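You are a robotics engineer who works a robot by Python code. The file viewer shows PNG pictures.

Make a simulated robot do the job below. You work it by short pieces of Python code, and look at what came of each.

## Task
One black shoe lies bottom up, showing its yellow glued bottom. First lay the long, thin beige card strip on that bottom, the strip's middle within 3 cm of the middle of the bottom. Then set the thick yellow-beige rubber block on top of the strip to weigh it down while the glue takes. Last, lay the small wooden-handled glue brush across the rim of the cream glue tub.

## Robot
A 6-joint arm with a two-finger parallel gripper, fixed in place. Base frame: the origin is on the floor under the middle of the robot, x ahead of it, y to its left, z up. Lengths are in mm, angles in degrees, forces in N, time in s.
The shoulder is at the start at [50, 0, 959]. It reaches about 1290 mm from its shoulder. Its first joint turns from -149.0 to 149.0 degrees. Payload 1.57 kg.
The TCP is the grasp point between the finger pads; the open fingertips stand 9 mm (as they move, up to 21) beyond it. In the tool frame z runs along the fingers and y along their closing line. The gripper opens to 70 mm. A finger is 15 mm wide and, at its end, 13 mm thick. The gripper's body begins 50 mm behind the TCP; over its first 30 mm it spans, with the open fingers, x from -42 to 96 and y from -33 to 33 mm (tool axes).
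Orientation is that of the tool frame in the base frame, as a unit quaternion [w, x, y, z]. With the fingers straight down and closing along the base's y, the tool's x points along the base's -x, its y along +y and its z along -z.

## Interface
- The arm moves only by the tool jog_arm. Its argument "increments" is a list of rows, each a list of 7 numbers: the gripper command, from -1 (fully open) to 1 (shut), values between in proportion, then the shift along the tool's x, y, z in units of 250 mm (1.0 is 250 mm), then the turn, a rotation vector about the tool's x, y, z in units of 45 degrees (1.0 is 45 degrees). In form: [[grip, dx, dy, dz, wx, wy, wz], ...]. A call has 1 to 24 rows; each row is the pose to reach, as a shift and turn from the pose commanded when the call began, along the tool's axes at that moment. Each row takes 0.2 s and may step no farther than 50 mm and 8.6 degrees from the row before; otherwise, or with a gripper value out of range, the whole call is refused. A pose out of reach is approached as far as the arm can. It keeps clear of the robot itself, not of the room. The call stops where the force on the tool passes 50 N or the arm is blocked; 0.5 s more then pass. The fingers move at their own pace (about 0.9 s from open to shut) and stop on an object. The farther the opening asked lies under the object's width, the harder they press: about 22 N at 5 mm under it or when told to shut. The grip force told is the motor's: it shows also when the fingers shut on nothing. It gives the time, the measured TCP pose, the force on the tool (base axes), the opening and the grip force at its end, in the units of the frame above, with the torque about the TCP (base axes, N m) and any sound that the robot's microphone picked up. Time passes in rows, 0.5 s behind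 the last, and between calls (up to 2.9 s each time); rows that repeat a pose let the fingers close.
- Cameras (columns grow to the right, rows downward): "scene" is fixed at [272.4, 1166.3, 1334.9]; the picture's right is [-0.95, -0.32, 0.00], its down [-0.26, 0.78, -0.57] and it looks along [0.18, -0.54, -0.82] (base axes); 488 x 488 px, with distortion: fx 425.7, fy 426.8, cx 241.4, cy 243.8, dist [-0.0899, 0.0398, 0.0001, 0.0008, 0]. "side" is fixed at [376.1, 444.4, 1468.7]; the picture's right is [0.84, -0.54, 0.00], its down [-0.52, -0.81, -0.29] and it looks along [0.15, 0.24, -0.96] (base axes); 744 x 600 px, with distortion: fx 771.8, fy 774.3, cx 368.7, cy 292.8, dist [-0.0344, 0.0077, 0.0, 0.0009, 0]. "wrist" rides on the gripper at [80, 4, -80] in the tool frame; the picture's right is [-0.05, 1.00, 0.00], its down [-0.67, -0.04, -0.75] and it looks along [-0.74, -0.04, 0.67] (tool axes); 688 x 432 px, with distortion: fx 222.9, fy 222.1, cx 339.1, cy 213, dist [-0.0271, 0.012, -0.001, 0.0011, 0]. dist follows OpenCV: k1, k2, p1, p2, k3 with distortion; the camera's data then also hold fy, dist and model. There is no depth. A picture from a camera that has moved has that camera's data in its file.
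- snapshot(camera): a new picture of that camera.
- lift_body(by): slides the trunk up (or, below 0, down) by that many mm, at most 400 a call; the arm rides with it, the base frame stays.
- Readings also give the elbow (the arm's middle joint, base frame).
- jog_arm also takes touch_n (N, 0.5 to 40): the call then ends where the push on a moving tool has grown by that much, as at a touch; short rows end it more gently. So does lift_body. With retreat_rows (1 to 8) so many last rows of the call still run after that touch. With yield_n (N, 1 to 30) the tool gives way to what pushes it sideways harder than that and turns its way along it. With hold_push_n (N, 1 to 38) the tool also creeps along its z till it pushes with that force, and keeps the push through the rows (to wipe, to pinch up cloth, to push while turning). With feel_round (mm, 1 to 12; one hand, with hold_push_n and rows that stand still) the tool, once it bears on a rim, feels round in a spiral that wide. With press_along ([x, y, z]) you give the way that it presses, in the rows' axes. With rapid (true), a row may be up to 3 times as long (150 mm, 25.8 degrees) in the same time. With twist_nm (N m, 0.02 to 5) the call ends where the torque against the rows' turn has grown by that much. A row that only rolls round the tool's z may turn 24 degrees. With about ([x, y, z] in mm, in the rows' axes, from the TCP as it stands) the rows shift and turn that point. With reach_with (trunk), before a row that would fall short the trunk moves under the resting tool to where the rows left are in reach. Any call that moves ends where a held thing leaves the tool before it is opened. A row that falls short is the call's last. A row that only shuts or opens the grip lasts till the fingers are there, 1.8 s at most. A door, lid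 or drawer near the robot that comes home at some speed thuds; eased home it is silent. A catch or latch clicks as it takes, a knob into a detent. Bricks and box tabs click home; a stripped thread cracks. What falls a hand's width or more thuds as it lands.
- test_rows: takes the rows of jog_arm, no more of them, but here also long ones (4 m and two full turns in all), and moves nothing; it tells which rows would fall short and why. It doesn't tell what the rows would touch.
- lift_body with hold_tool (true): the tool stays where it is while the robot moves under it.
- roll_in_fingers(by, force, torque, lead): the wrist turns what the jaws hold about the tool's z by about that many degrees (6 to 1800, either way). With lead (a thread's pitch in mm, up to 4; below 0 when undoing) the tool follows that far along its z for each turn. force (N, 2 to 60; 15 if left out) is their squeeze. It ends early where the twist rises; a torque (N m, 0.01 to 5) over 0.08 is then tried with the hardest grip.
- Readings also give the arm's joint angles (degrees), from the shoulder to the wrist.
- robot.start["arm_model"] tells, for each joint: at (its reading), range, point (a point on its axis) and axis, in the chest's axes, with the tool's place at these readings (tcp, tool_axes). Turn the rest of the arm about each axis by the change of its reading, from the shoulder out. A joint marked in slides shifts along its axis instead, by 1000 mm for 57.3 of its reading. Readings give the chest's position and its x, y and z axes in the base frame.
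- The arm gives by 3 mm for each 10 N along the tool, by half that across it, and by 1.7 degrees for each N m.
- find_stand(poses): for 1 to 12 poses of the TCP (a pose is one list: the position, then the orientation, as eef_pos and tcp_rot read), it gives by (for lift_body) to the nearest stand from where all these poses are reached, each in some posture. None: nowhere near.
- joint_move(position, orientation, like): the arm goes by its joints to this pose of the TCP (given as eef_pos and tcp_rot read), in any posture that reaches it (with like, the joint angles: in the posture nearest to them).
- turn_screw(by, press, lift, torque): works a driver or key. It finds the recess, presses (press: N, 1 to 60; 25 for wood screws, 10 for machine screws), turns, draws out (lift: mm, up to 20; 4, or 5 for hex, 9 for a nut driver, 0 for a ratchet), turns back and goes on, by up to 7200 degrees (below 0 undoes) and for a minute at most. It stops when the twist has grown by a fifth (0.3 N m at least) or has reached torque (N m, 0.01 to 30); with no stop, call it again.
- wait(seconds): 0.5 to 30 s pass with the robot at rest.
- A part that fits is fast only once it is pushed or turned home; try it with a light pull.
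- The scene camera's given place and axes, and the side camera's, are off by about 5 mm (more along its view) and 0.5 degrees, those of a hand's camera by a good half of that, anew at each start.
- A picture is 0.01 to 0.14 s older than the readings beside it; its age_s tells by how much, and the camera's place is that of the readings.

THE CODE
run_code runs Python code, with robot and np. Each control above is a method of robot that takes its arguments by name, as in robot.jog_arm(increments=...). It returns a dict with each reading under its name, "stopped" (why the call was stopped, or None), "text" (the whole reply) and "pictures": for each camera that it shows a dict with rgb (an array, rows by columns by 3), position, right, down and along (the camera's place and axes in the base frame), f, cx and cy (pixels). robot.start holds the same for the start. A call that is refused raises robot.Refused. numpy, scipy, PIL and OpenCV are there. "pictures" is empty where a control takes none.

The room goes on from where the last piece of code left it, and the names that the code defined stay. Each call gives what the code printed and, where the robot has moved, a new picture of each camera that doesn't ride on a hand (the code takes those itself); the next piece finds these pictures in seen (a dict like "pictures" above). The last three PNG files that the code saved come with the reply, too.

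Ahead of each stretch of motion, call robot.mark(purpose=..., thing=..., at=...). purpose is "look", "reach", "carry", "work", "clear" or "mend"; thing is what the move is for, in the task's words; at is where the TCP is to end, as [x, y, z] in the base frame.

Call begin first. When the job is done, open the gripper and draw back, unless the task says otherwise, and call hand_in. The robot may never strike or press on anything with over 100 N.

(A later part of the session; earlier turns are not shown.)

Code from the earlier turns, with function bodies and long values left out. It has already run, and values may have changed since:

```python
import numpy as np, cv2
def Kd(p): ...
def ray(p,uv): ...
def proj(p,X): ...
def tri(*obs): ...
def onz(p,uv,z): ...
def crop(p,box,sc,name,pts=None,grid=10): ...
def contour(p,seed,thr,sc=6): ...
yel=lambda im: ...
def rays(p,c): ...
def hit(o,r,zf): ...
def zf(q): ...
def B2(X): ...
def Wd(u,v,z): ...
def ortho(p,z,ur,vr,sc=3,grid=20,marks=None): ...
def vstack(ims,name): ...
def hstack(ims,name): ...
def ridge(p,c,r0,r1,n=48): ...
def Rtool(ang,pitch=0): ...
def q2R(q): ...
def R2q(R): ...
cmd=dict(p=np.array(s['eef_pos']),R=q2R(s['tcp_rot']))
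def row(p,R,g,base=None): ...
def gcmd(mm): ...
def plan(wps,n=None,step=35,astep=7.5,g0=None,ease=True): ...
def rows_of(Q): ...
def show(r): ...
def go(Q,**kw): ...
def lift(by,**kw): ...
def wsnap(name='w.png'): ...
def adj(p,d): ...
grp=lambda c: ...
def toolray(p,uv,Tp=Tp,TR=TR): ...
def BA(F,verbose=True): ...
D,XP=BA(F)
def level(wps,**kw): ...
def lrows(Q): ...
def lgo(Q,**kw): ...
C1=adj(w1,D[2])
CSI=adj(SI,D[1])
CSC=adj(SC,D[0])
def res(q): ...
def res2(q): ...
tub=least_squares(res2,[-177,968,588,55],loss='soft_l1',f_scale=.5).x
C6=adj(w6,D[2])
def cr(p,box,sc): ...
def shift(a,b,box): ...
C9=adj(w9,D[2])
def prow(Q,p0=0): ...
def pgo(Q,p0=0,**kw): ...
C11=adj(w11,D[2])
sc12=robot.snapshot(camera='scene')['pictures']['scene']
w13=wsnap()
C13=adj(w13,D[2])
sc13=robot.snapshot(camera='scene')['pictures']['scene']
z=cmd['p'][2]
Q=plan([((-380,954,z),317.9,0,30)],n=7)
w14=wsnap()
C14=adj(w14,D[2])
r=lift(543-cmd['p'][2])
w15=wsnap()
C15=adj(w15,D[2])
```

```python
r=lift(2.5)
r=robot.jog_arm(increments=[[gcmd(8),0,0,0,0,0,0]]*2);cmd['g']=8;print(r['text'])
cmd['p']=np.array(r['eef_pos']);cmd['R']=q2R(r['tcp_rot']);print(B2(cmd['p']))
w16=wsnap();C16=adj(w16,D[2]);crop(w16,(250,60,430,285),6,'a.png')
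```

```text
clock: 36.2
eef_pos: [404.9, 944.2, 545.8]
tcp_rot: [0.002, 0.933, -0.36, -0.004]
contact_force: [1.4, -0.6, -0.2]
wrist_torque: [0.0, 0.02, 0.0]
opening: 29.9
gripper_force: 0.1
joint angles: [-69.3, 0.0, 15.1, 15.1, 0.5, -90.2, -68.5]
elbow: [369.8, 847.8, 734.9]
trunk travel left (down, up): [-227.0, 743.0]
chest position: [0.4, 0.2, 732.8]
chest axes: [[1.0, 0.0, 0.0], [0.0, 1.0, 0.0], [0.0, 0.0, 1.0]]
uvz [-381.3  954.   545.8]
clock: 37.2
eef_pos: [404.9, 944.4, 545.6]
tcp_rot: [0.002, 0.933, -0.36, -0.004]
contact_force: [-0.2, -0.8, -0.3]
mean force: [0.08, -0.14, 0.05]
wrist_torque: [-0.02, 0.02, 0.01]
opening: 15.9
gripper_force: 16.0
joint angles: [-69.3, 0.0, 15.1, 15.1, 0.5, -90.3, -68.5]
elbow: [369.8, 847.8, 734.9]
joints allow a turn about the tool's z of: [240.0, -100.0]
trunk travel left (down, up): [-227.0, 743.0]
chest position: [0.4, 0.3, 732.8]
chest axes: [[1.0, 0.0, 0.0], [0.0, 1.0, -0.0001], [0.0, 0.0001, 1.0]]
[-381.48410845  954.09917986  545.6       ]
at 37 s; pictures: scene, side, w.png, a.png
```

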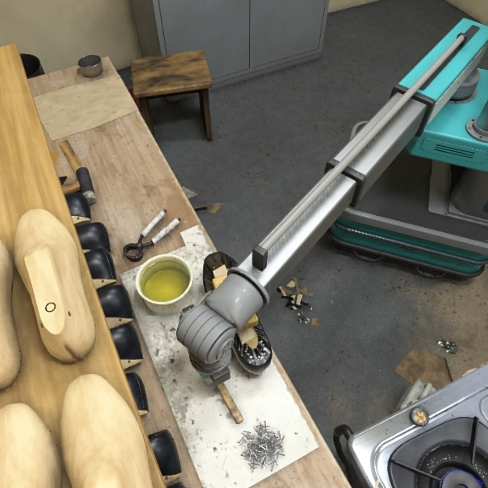

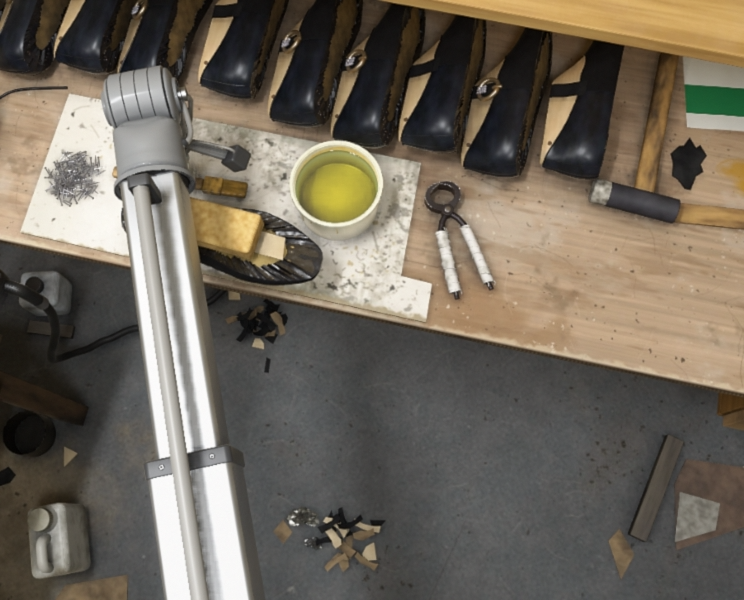

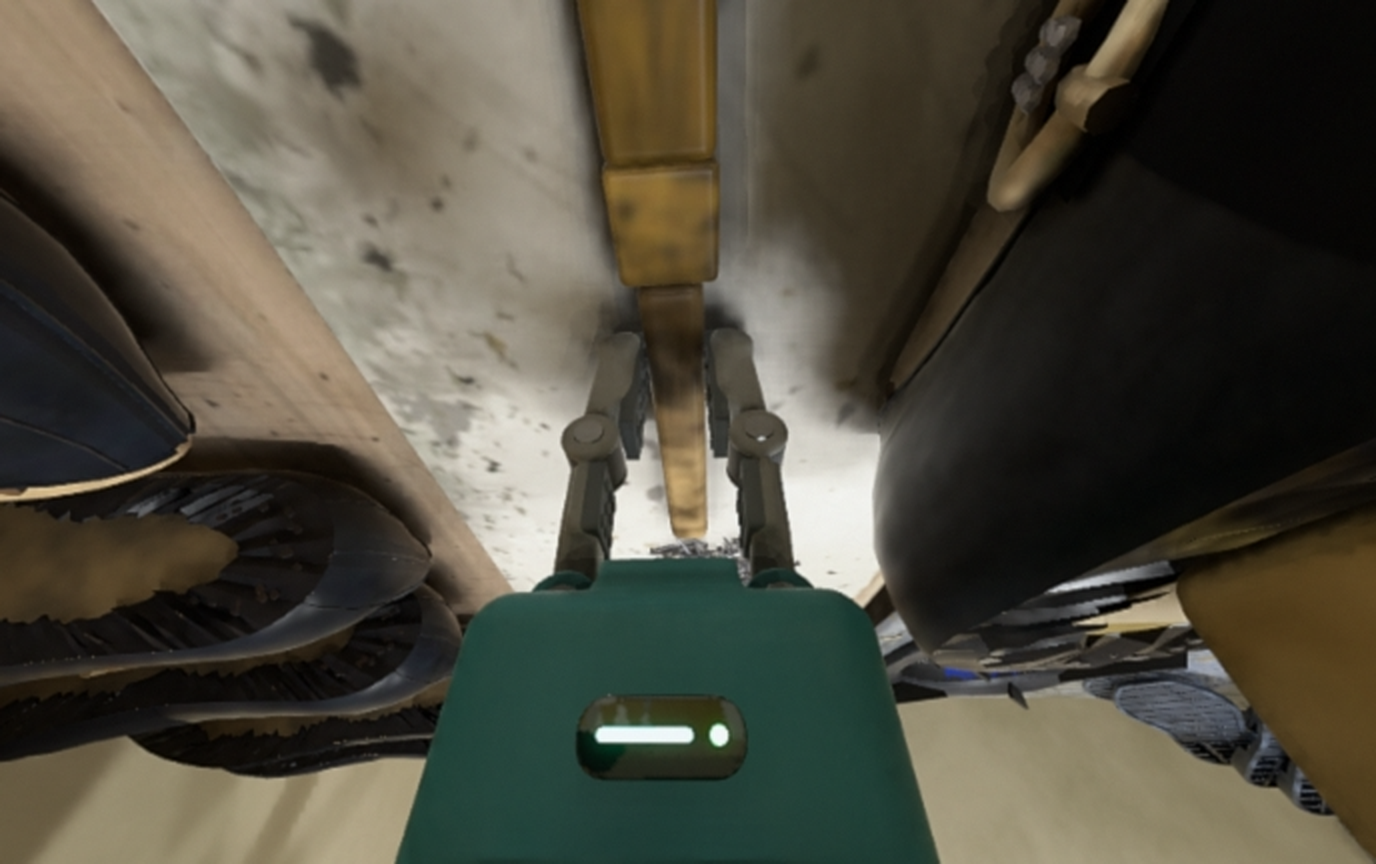

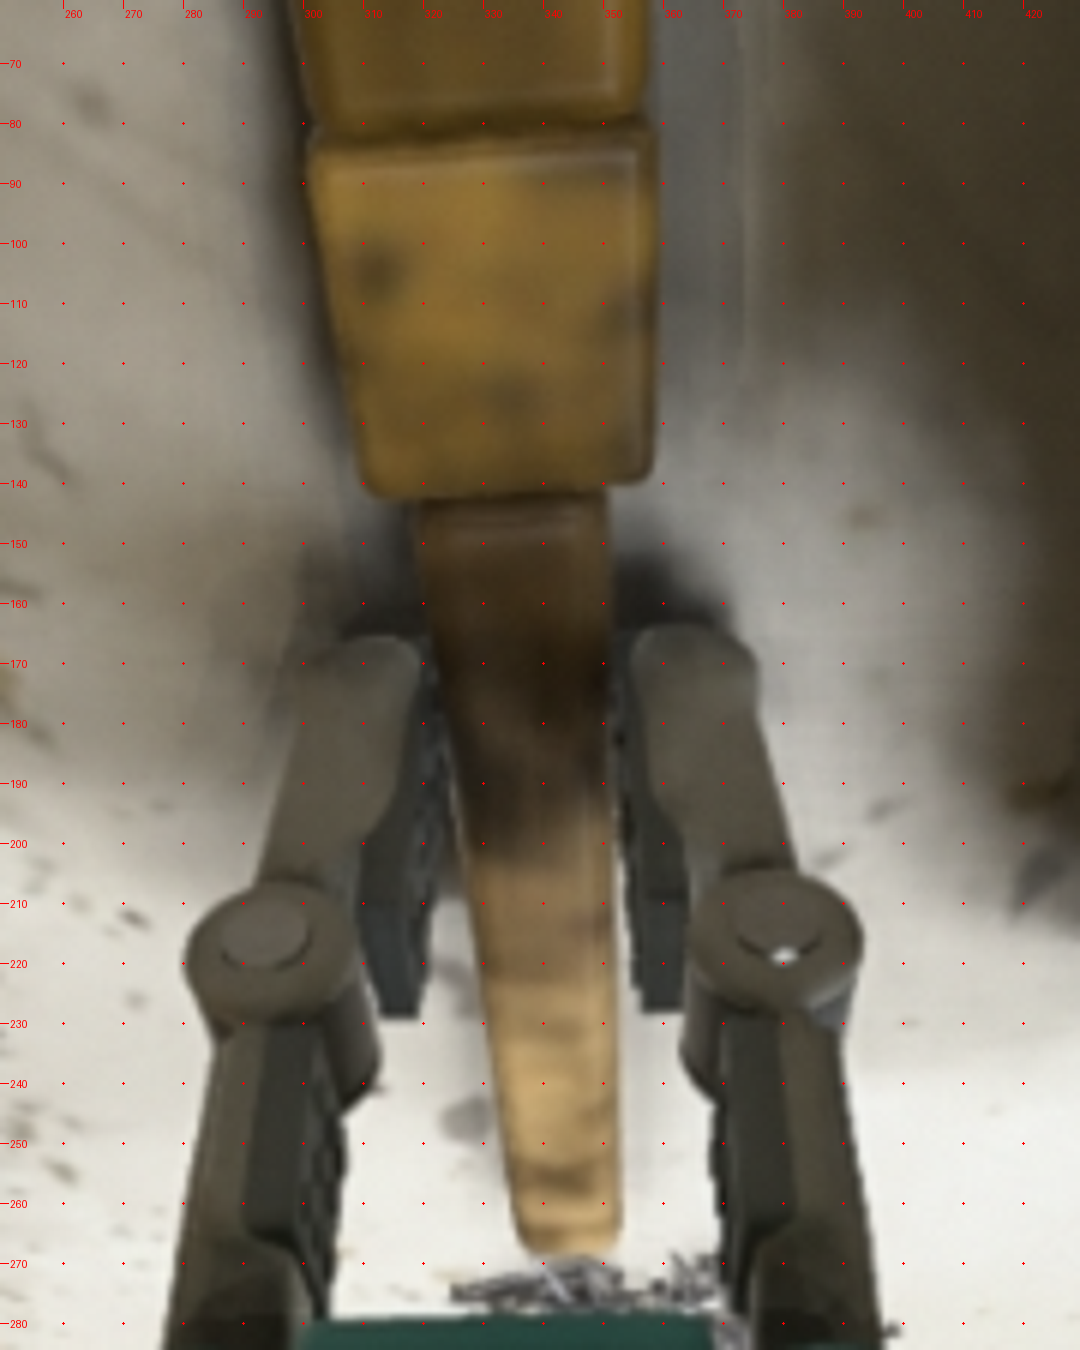

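```python
robot.mark(purpose='carry',thing='glue brush',at=list(map(float,Wd(-165,968,612.5))))
r=lift(630-cmd['p'][2])
w17=wsnap();C17=adj(w17,D[2]);crop(w17,(250,60,430,285),6,'a.png')
th=np.linspace(0,2*np.pi,36,endpoint=False);mk=np.c_[tub[0]+55.8*np.cos(th),tub[1]+55.8*np.sin(th)]
hstack([ortho(p,590,(-240,-100),(900,1040),3,marks=mk) for p in(C1,C6,C9,C11)],'b.png')
```

```text
clock: 38.8
eef_pos: [405.0, 943.3, 630.5]
tcp_rot: [0.002, 0.933, -0.36, -0.004]
contact_force: [0.1, 0.0, -0.3]
wrist_torque: [0.0, -0.02, -0.02]
opening: 15.9
gripper_force: 16.0
joint angles: [-69.3, 0.0, 15.1, 15.1, 0.5, -90.3, -68.5]
elbow: [372.0, 851.7, 814.2]
trunk travel left (down, up): [-312.0, 658.0]
chest position: [1.4, -0.5, 815.9]
chest axes: [[1.0, 0.0, 0.0], [0.0, 1.0, -0.0001], [0.0, 0.0001, 1.0]]
uvz [-380.6  953.4  630.5]
at 39 s; pictures: scene, side, w.png, a.png, b.png
```

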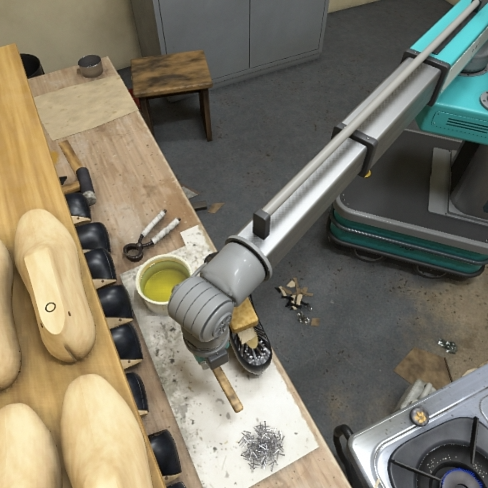

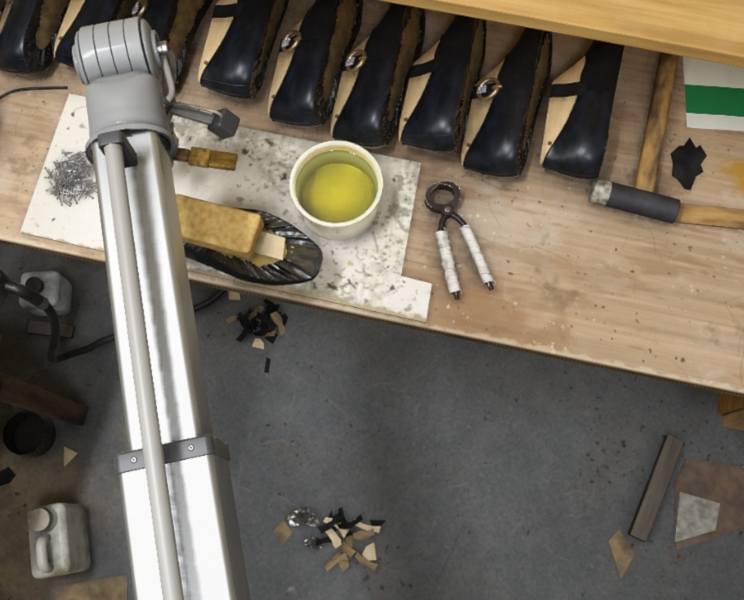

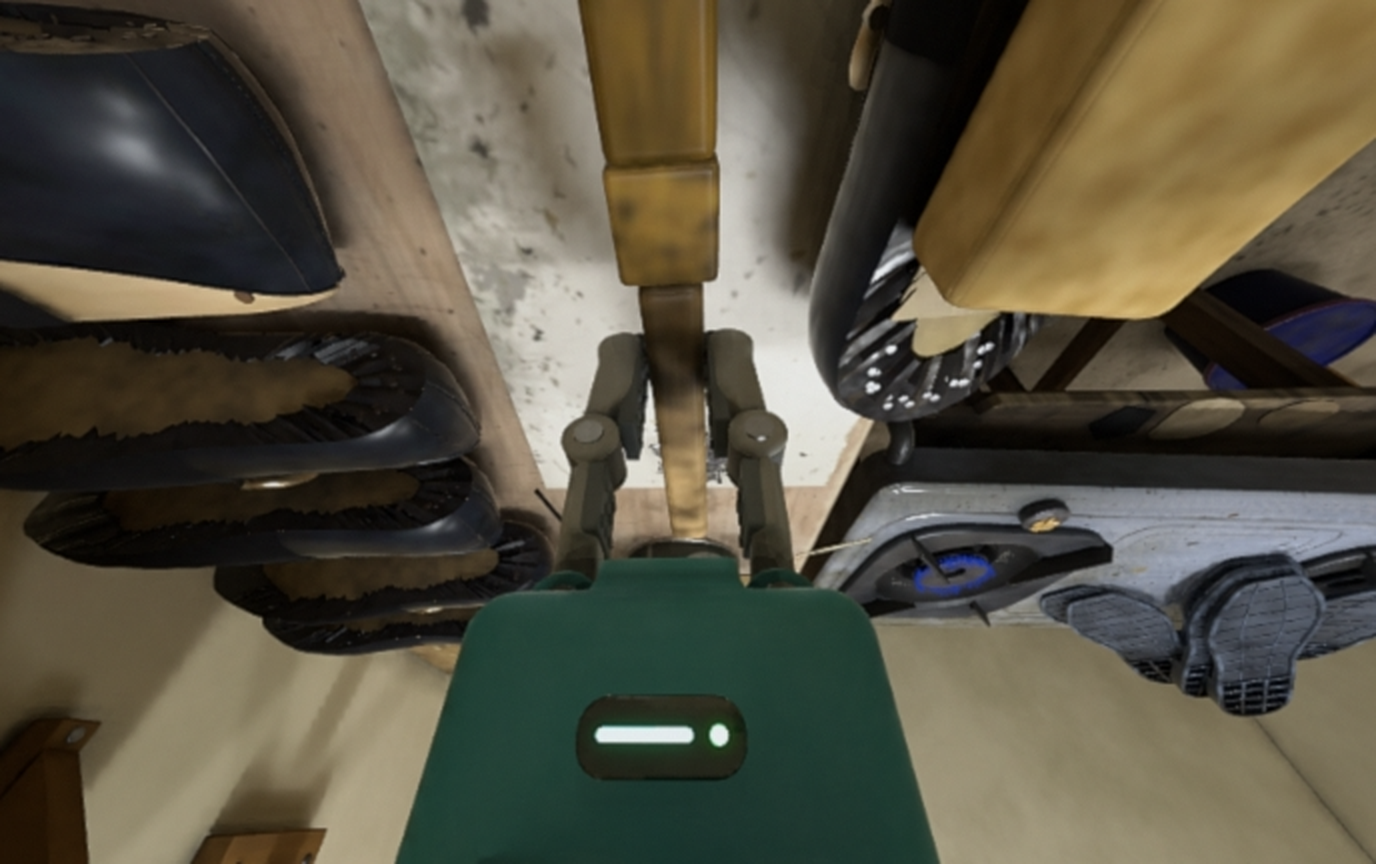

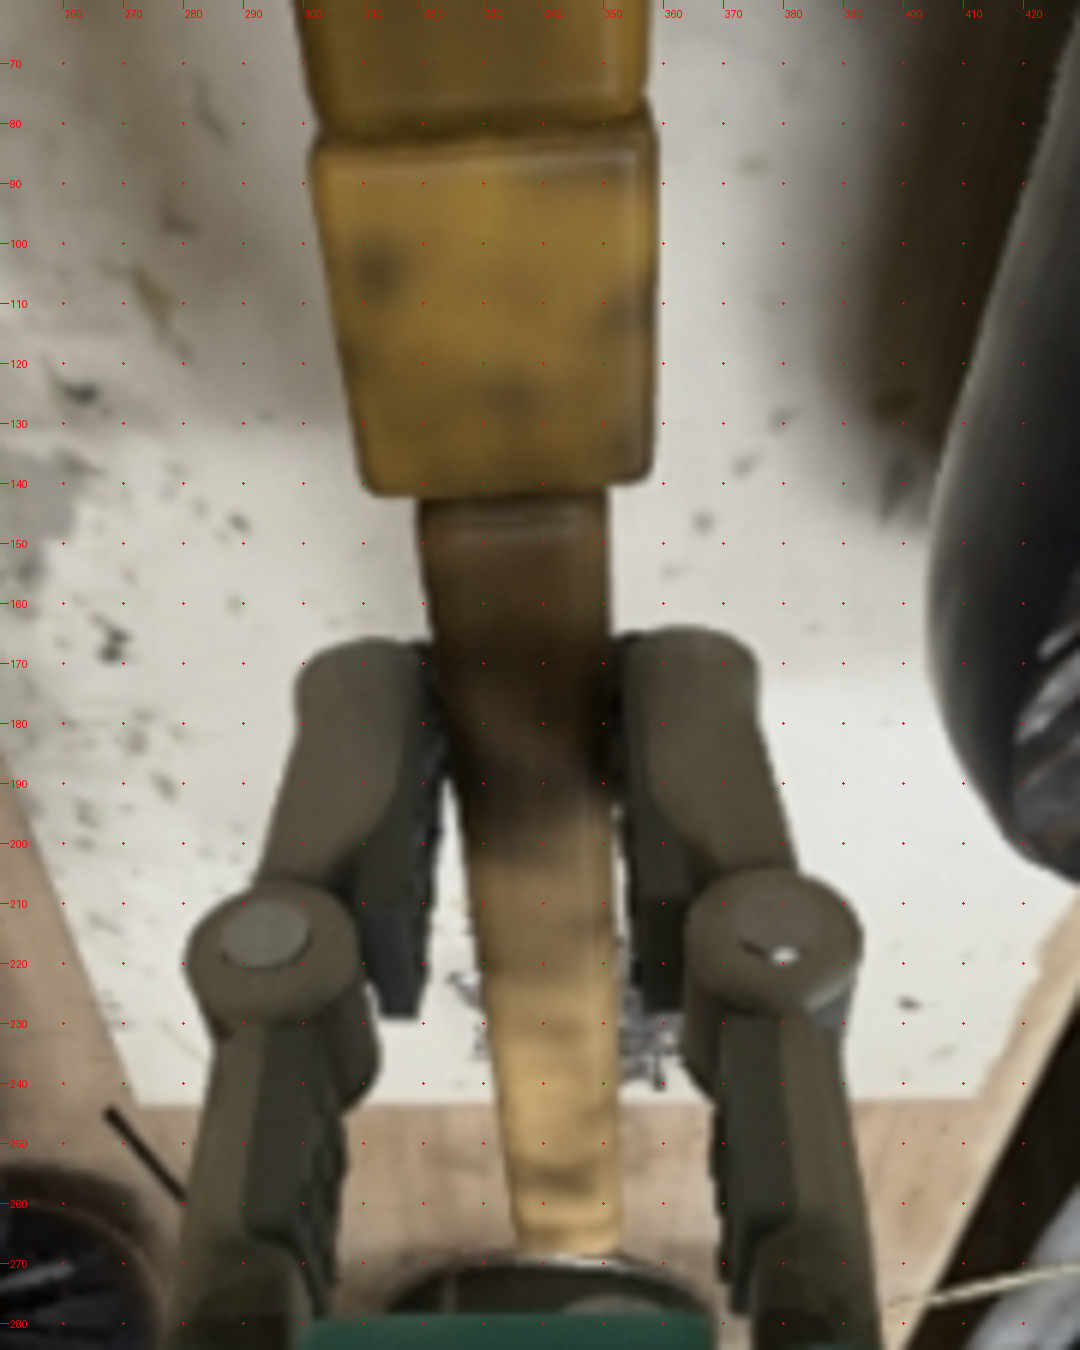

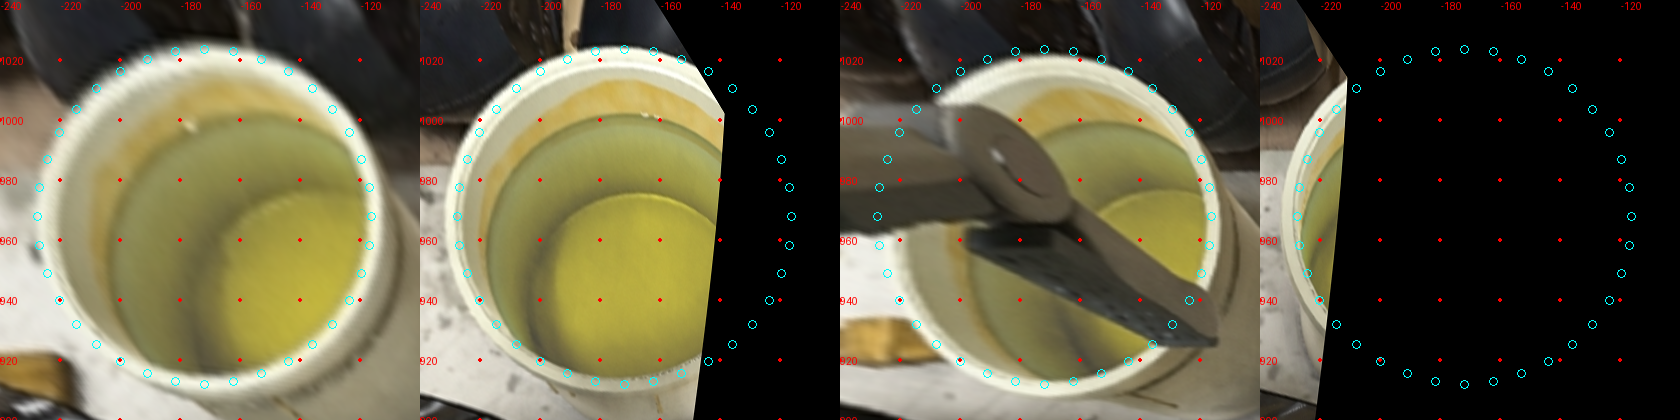

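```python
Q=level([((-165.5,967),317.5,8)],n=10)
r=lgo(Q)
w18=wsnap();C18=adj(w18,D[2])
sc18=adj(robot.snapshot(camera='scene')['pictures']['scene'],D[0])
hstack([ortho(C18,588,(-280,-70),(900,1040),4,marks=mk),ortho(sc18,613,(-280,-70),(900,1040),4,marks=mk)],'b.png')
```

```text
clock: 41.3
eef_pos: [567.2, 800.1, 631.4]
tcp_rot: [0.002, 0.933, -0.36, -0.004]
contact_force: [0.1, 0.4, 0.1]
wrist_torque: [0.0, 0.01, -0.01]
opening: 15.9
gripper_force: 16.0
joint angles: [-57.0, 0.0, 13.6, 13.6, 0.5, -90.4, -80.7]
elbow: [515.4, 717.3, 816.3]
joints allow a turn about the tool's z of: [0.0, 0.0]
trunk travel left (down, up): [-312.0, 658.0]
chest position: [-1.1, 0.5, 816.3]
chest axes: [[1.0, 0.0, -0.0001], [0.0, 1.0, -0.0001], [0.0001, 0.0001, 1.0]]
uvz [-164.7  966.8  631.4] ang 317.8
at 41 s; pictures: scene, side, w.png, b.png
```

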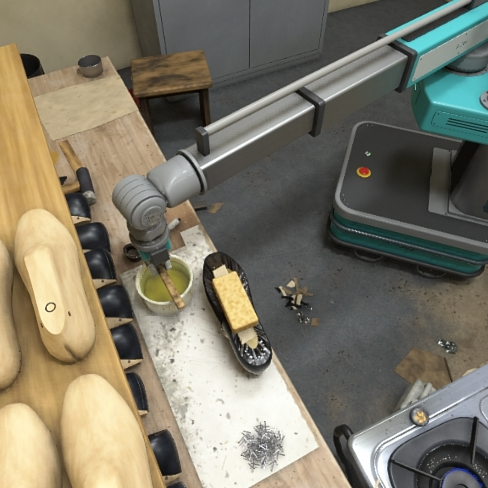

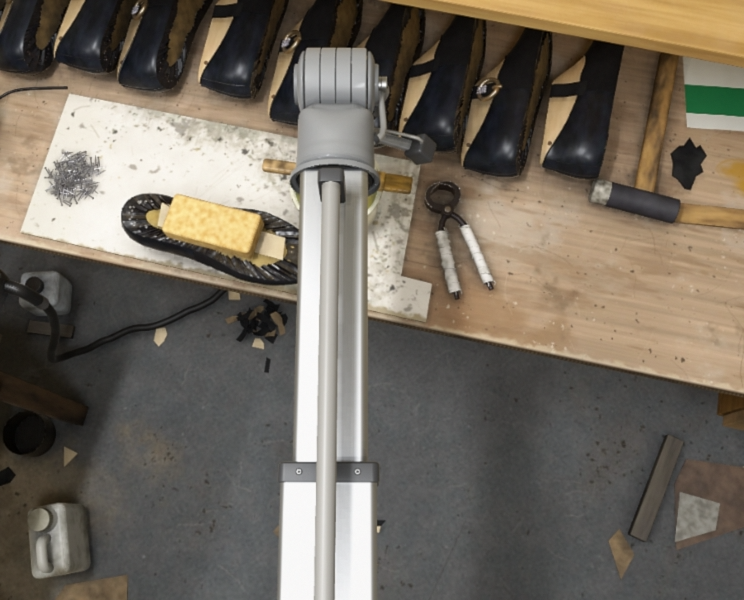

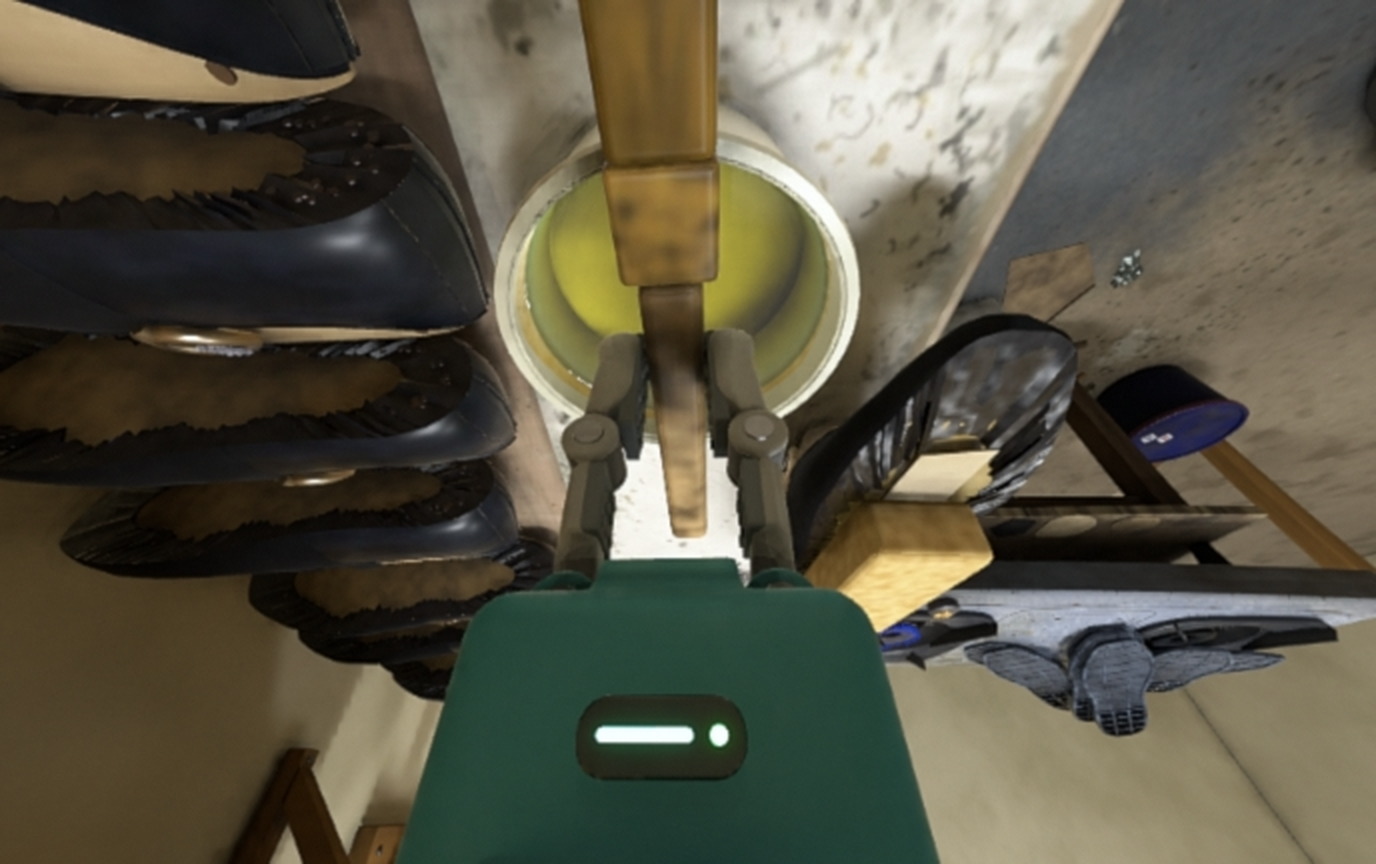

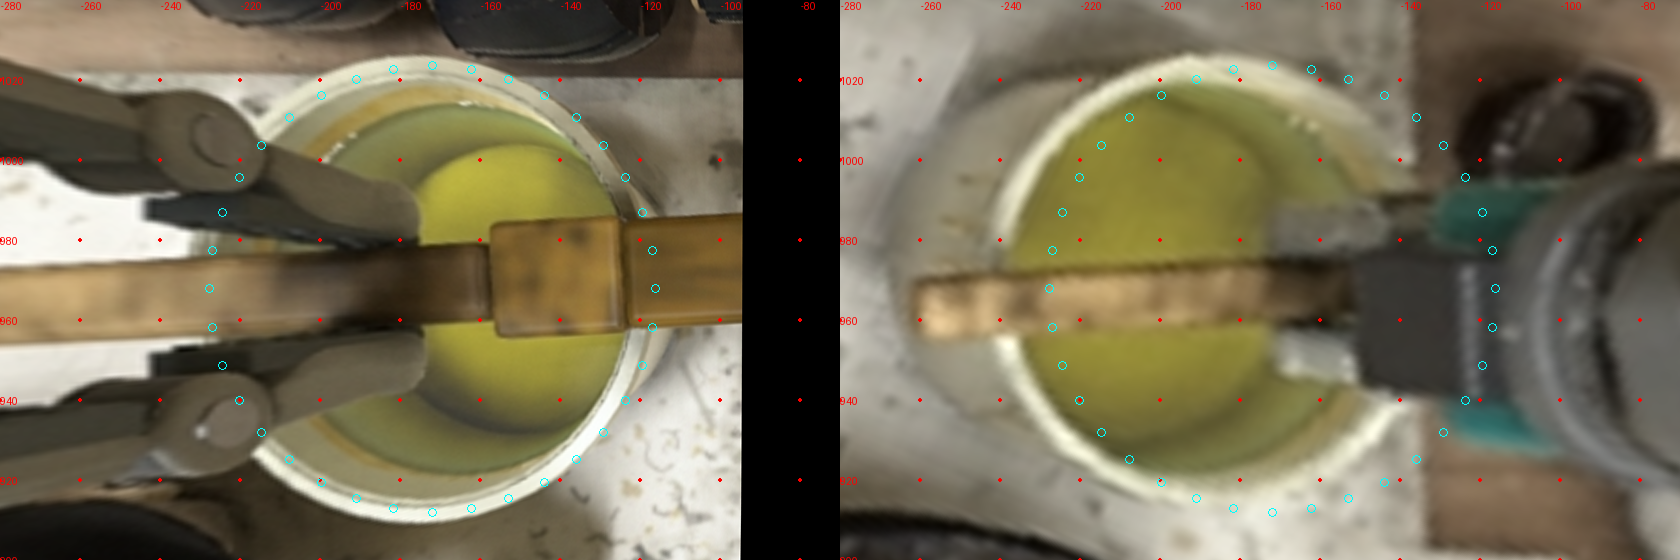

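```python
r=lift(608.5-cmd['p'][2],touch_n=2)
w19=wsnap();C19=adj(w19,D[2])
sc19=robot.snapshot(camera='scene')['pictures']['scene'];hstack([cr(p,(125,230,215,330),8) for p in(sc18,sc19)],'b.png')
```

```text
clock: 43.3
eef_pos: [567.8, 801.0, 611.0]
tcp_rot: [0.002, 0.933, -0.36, -0.004]
contact_force: [-0.3, -0.2, 0.4]
wrist_torque: [0.02, -0.01, 0.0]
opening: 15.9
gripper_force: 16.0
joint angles: [-57.0, 0.0, 13.6, 13.6, 0.5, -90.4, -80.7]
elbow: [515.1, 717.2, 794.8]
trunk travel left (down, up): [-293.0, 677.0]
chest position: [-0.1, 0.7, 797.9]
chest axes: [[1.0, 0.0, -0.0001], [0.0, 1.0, -0.0001], [0.0001, 0.0001, 1.0]]
stopped: the force on the tool changed by as much as was asked; the commanded pose is now the measured one
uvz [-164.9  967.9  611. ]
at 43 s; pictures: scene, side, w.png, b.png
```

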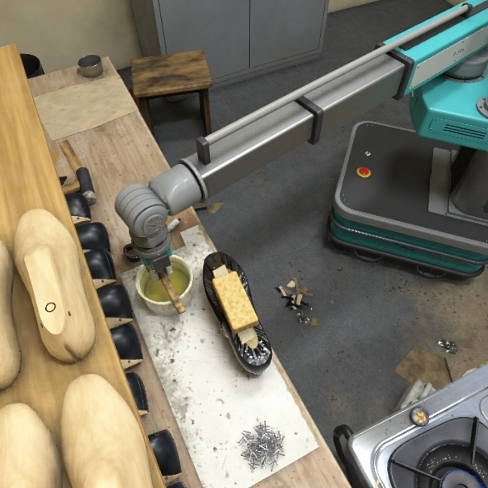

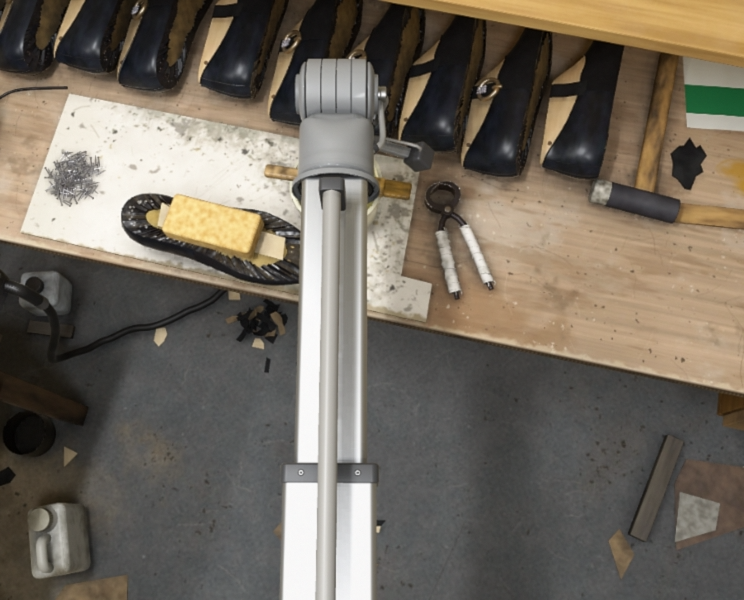

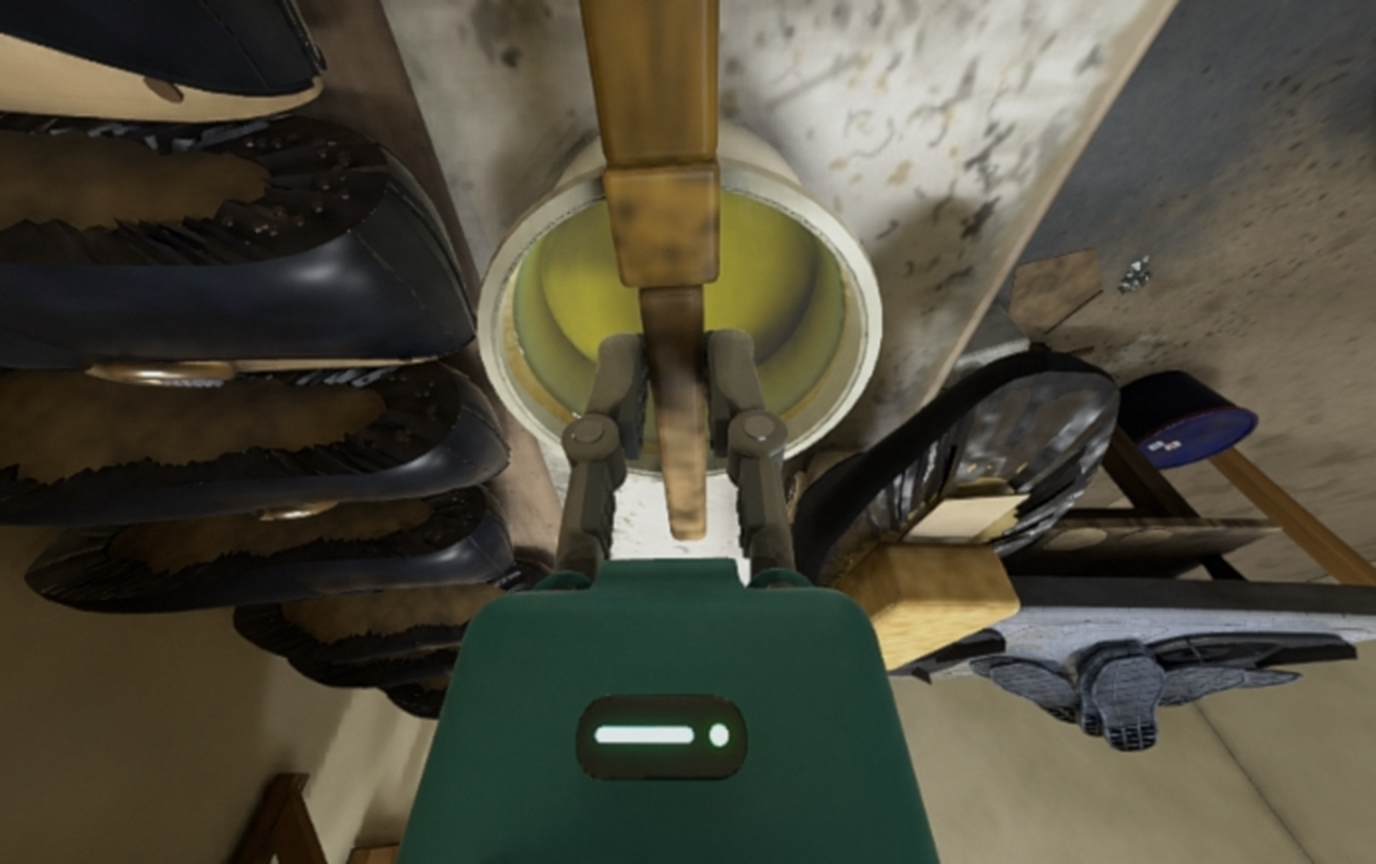

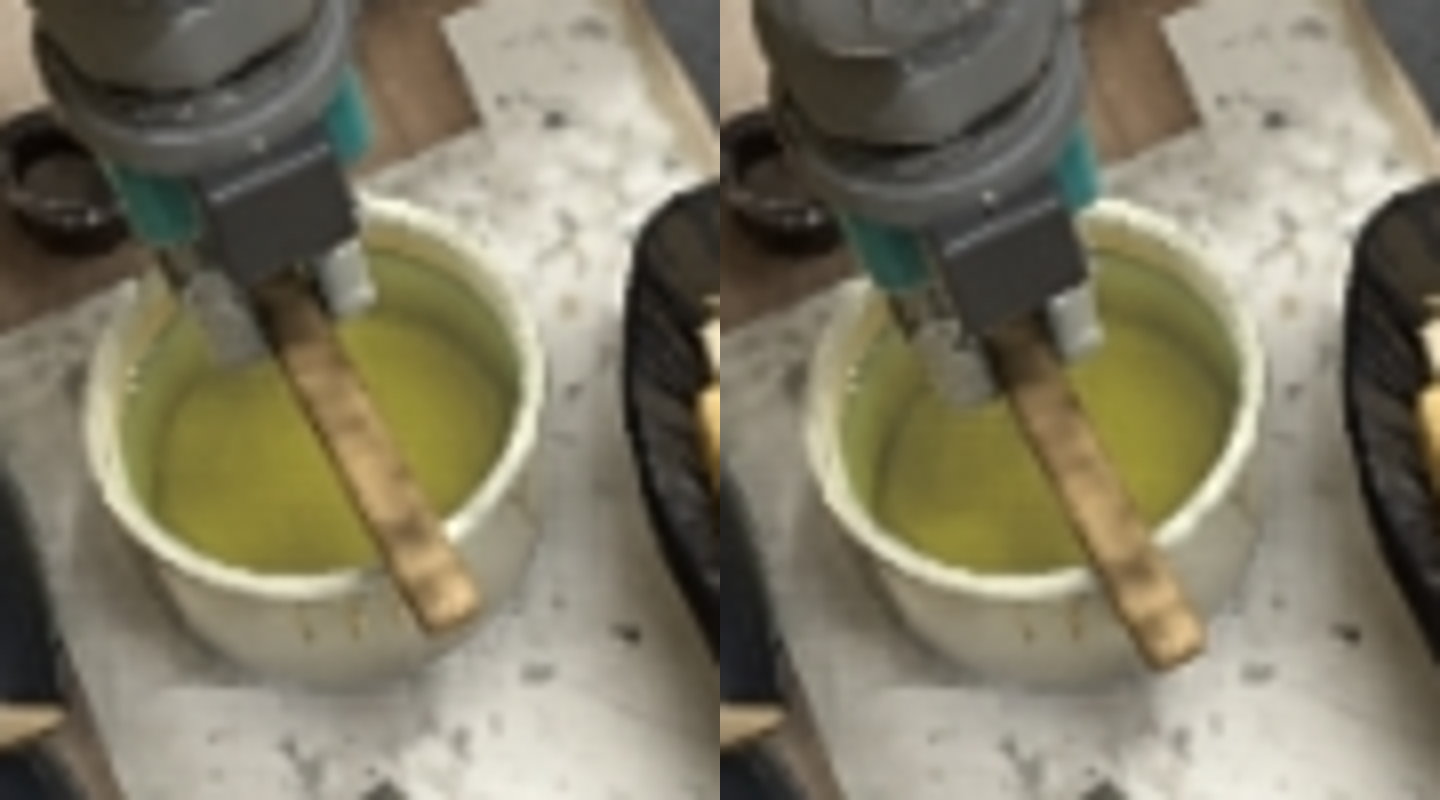

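```python
robot.mark(purpose='clear',thing='glue brush',at=list(map(float,Wd(-70,770,700))))
r=robot.jog_arm(increments=[[gcmd(40),0,0,0,0,0,0]]);cmd['g']=40;print(r['opening'],r['contact_force'])
r=lift(700-cmd['p'][2])
w20=wsnap()
Q=level([((-70,770),317.8,70)],n=8)
r=lgo(Q)
siF=adj(robot.snapshot(camera='side')['pictures']['side'],D[1]);scF=adj(robot.snapshot(camera='scene')['pictures']['scene'],D[0])
vstack([ortho(p,600,(-440,-60),(810,1040),3) for p in(siF,scF)],'b.png')
hstack([cr(scF,(120,220,290,390),6)],'a.png')
```

```text
40.5 [0.0, 0.7, -0.3]
clock: 45.6
eef_pos: [567.3, 801.5, 700.2]
tcp_rot: [0.003, 0.933, -0.36, -0.004]
contact_force: [-1.0, 0.0, 0.4]
wrist_torque: [0.01, -0.02, -0.01]
opening: 40.5
gripper_force: 0.0
joint angles: [-57.0, 0.0, 13.6, 13.6, 0.5, -90.4, -80.7]
elbow: [514.1, 719.0, 888.9]
trunk travel left (down, up): [-382.0, 588.0]
chest position: [0.8, 1.4, 886.5]
chest axes: [[1.0, 0.0, -0.0001], [0.0, 1.0, -0.0001], [0.0001, 0.0001, 1.0]]
uvz [-165.6  967.9  700.2]
clock: 47.6
eef_pos: [493.6, 594.8, 700.9]
tcp_rot: [0.001, 0.933, -0.36, -0.002]
contact_force: [0.4, 0.3, 0.1]
wrist_torque: [0.0, -0.01, 0.02]
opening: 70.2
gripper_force: 0.1
joint angles: [-53.1, 0.0, 7.5, 7.5, 0.2, -90.2, -84.7]
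elbow: [435.0, 514.5, 887.0]
joints allow a turn about the tool's z of: [250.0, -80.0]
trunk travel left (down, up): [-382.0, 588.0]
chest position: [0.8, 1.4, 886.5]
chest axes: [[1.0, 0.0, -0.0001], [0.0, 1.0, -0.0001], [0.0001, 0.0001, 1.0]]
uvz [-71.6 769.6 700.9] ang 317.8
at 48 s; pictures: scene, side, w.png, b.png, a.png
```

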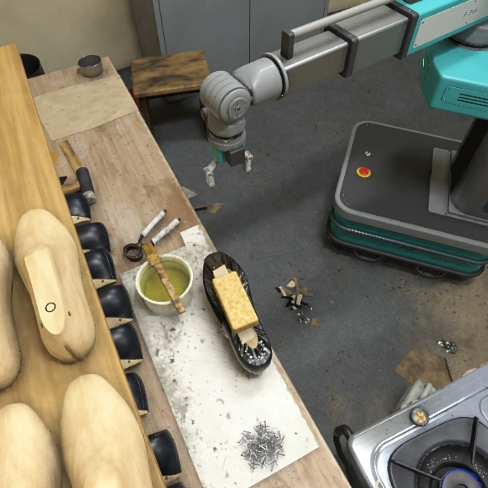

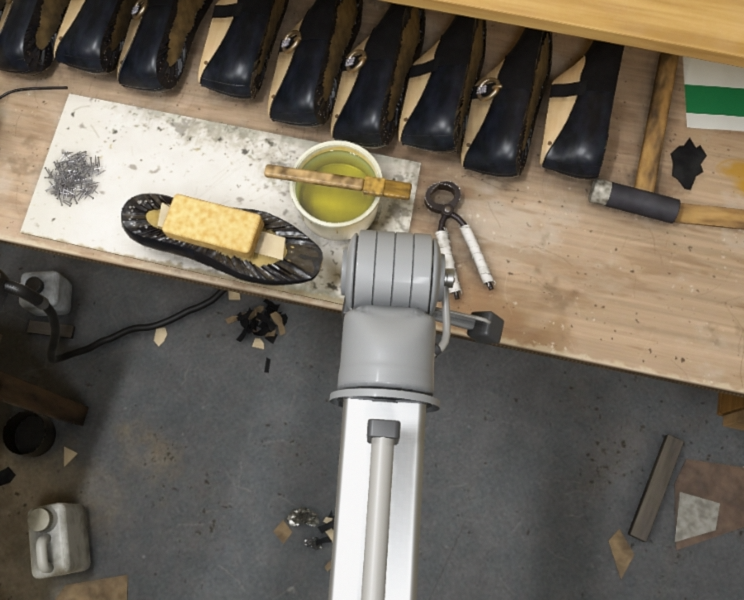

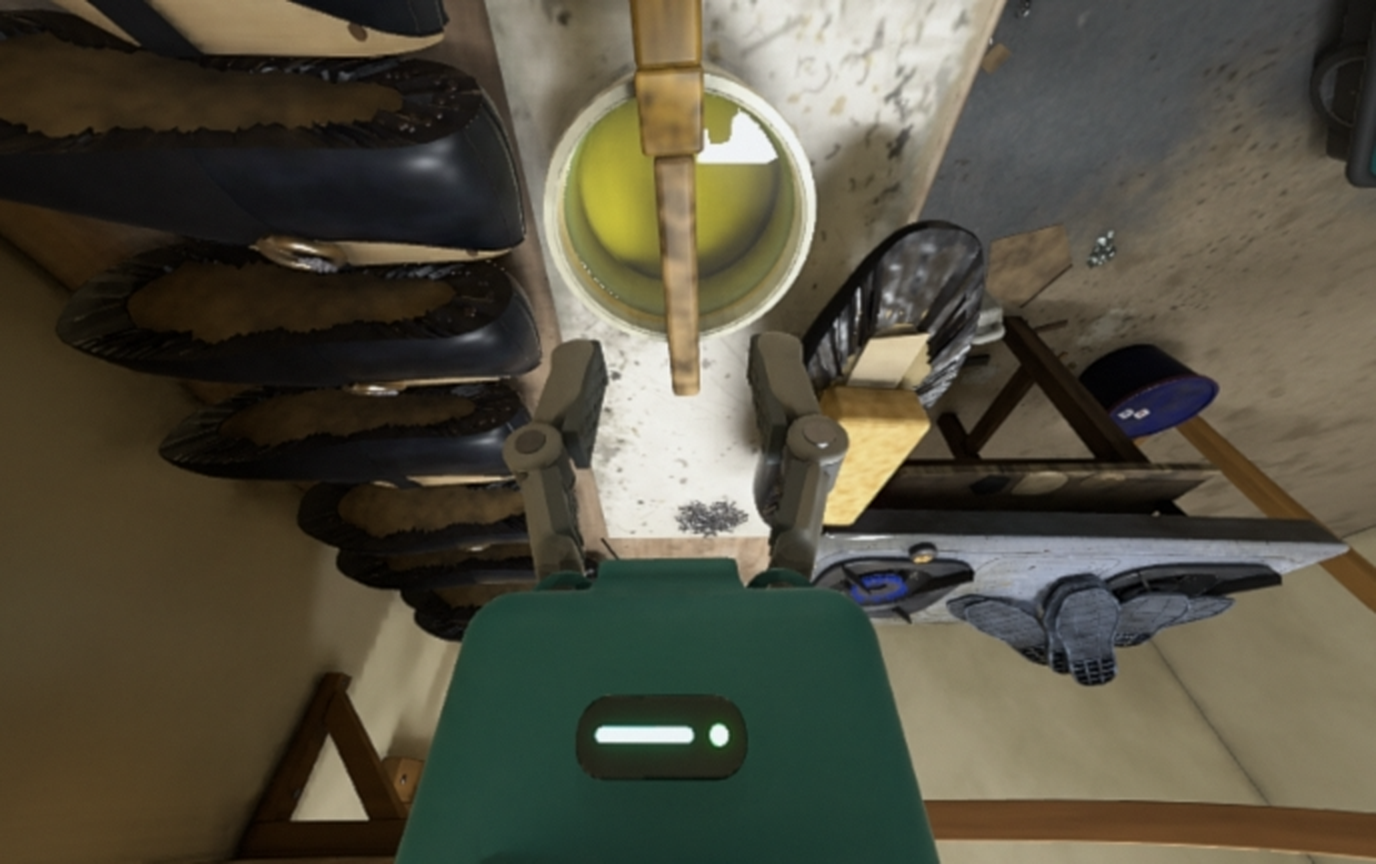

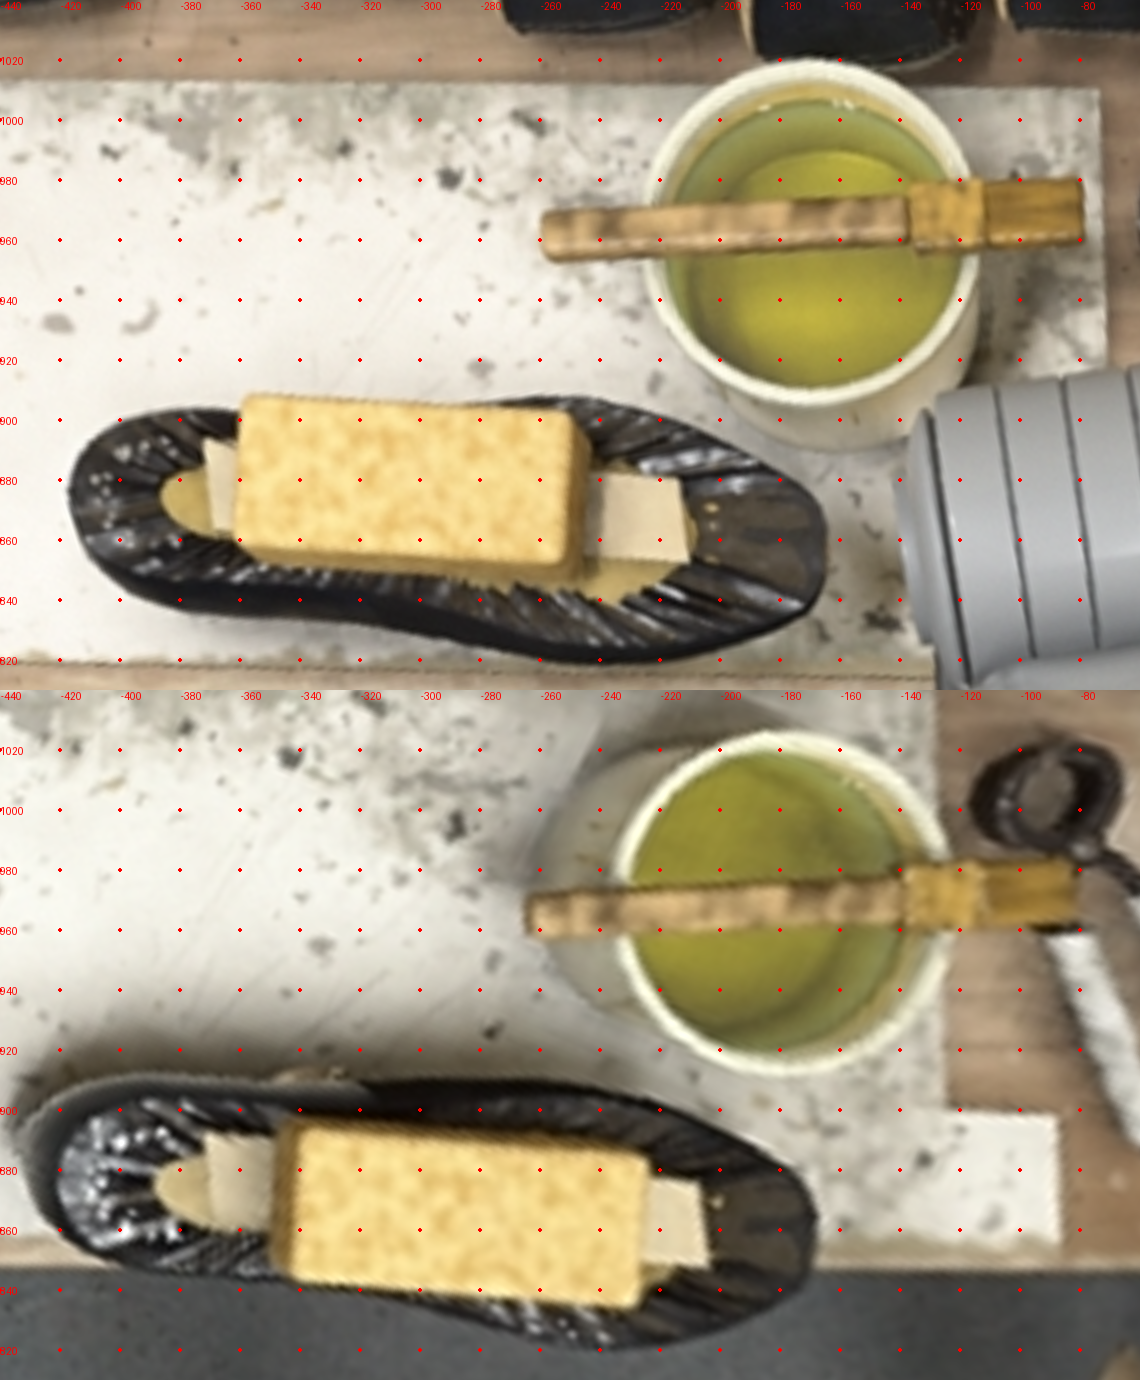

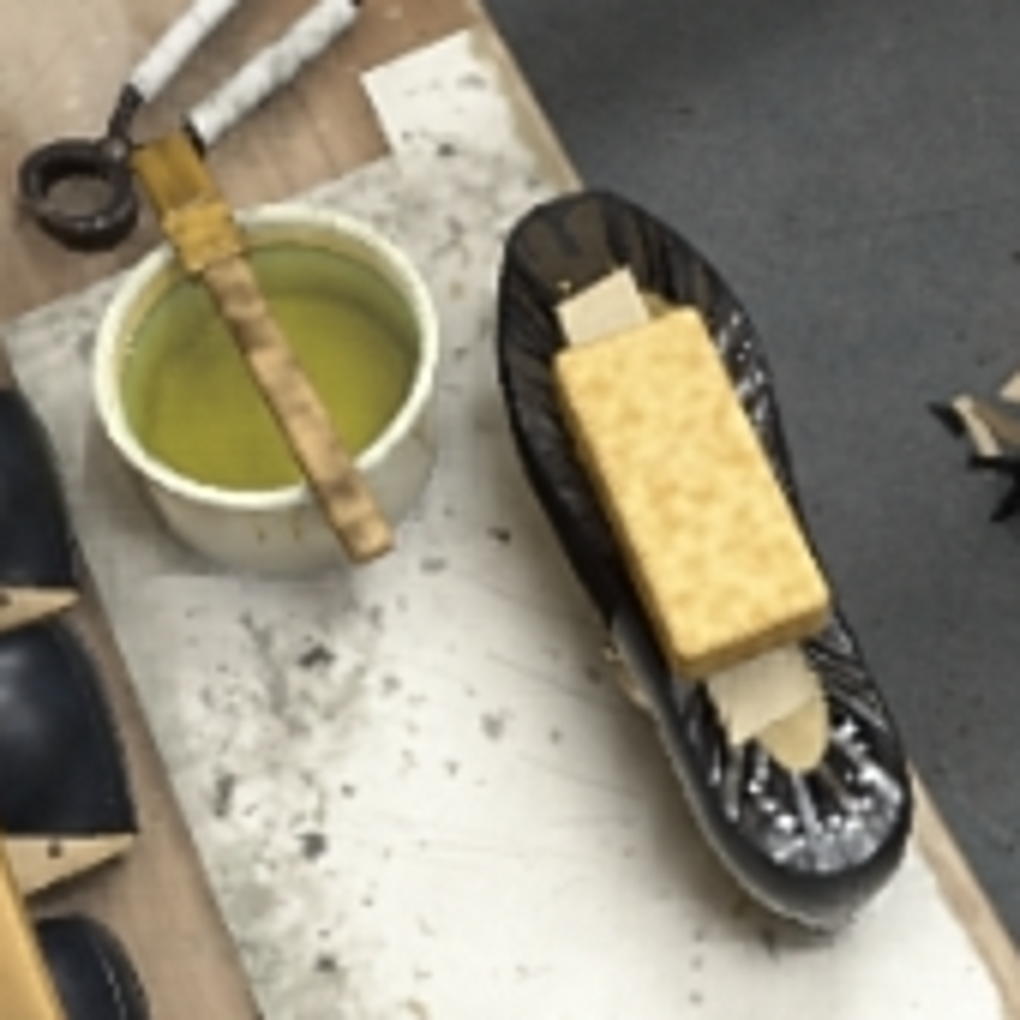

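Request:
hand_in()

```text
Handed in.
```

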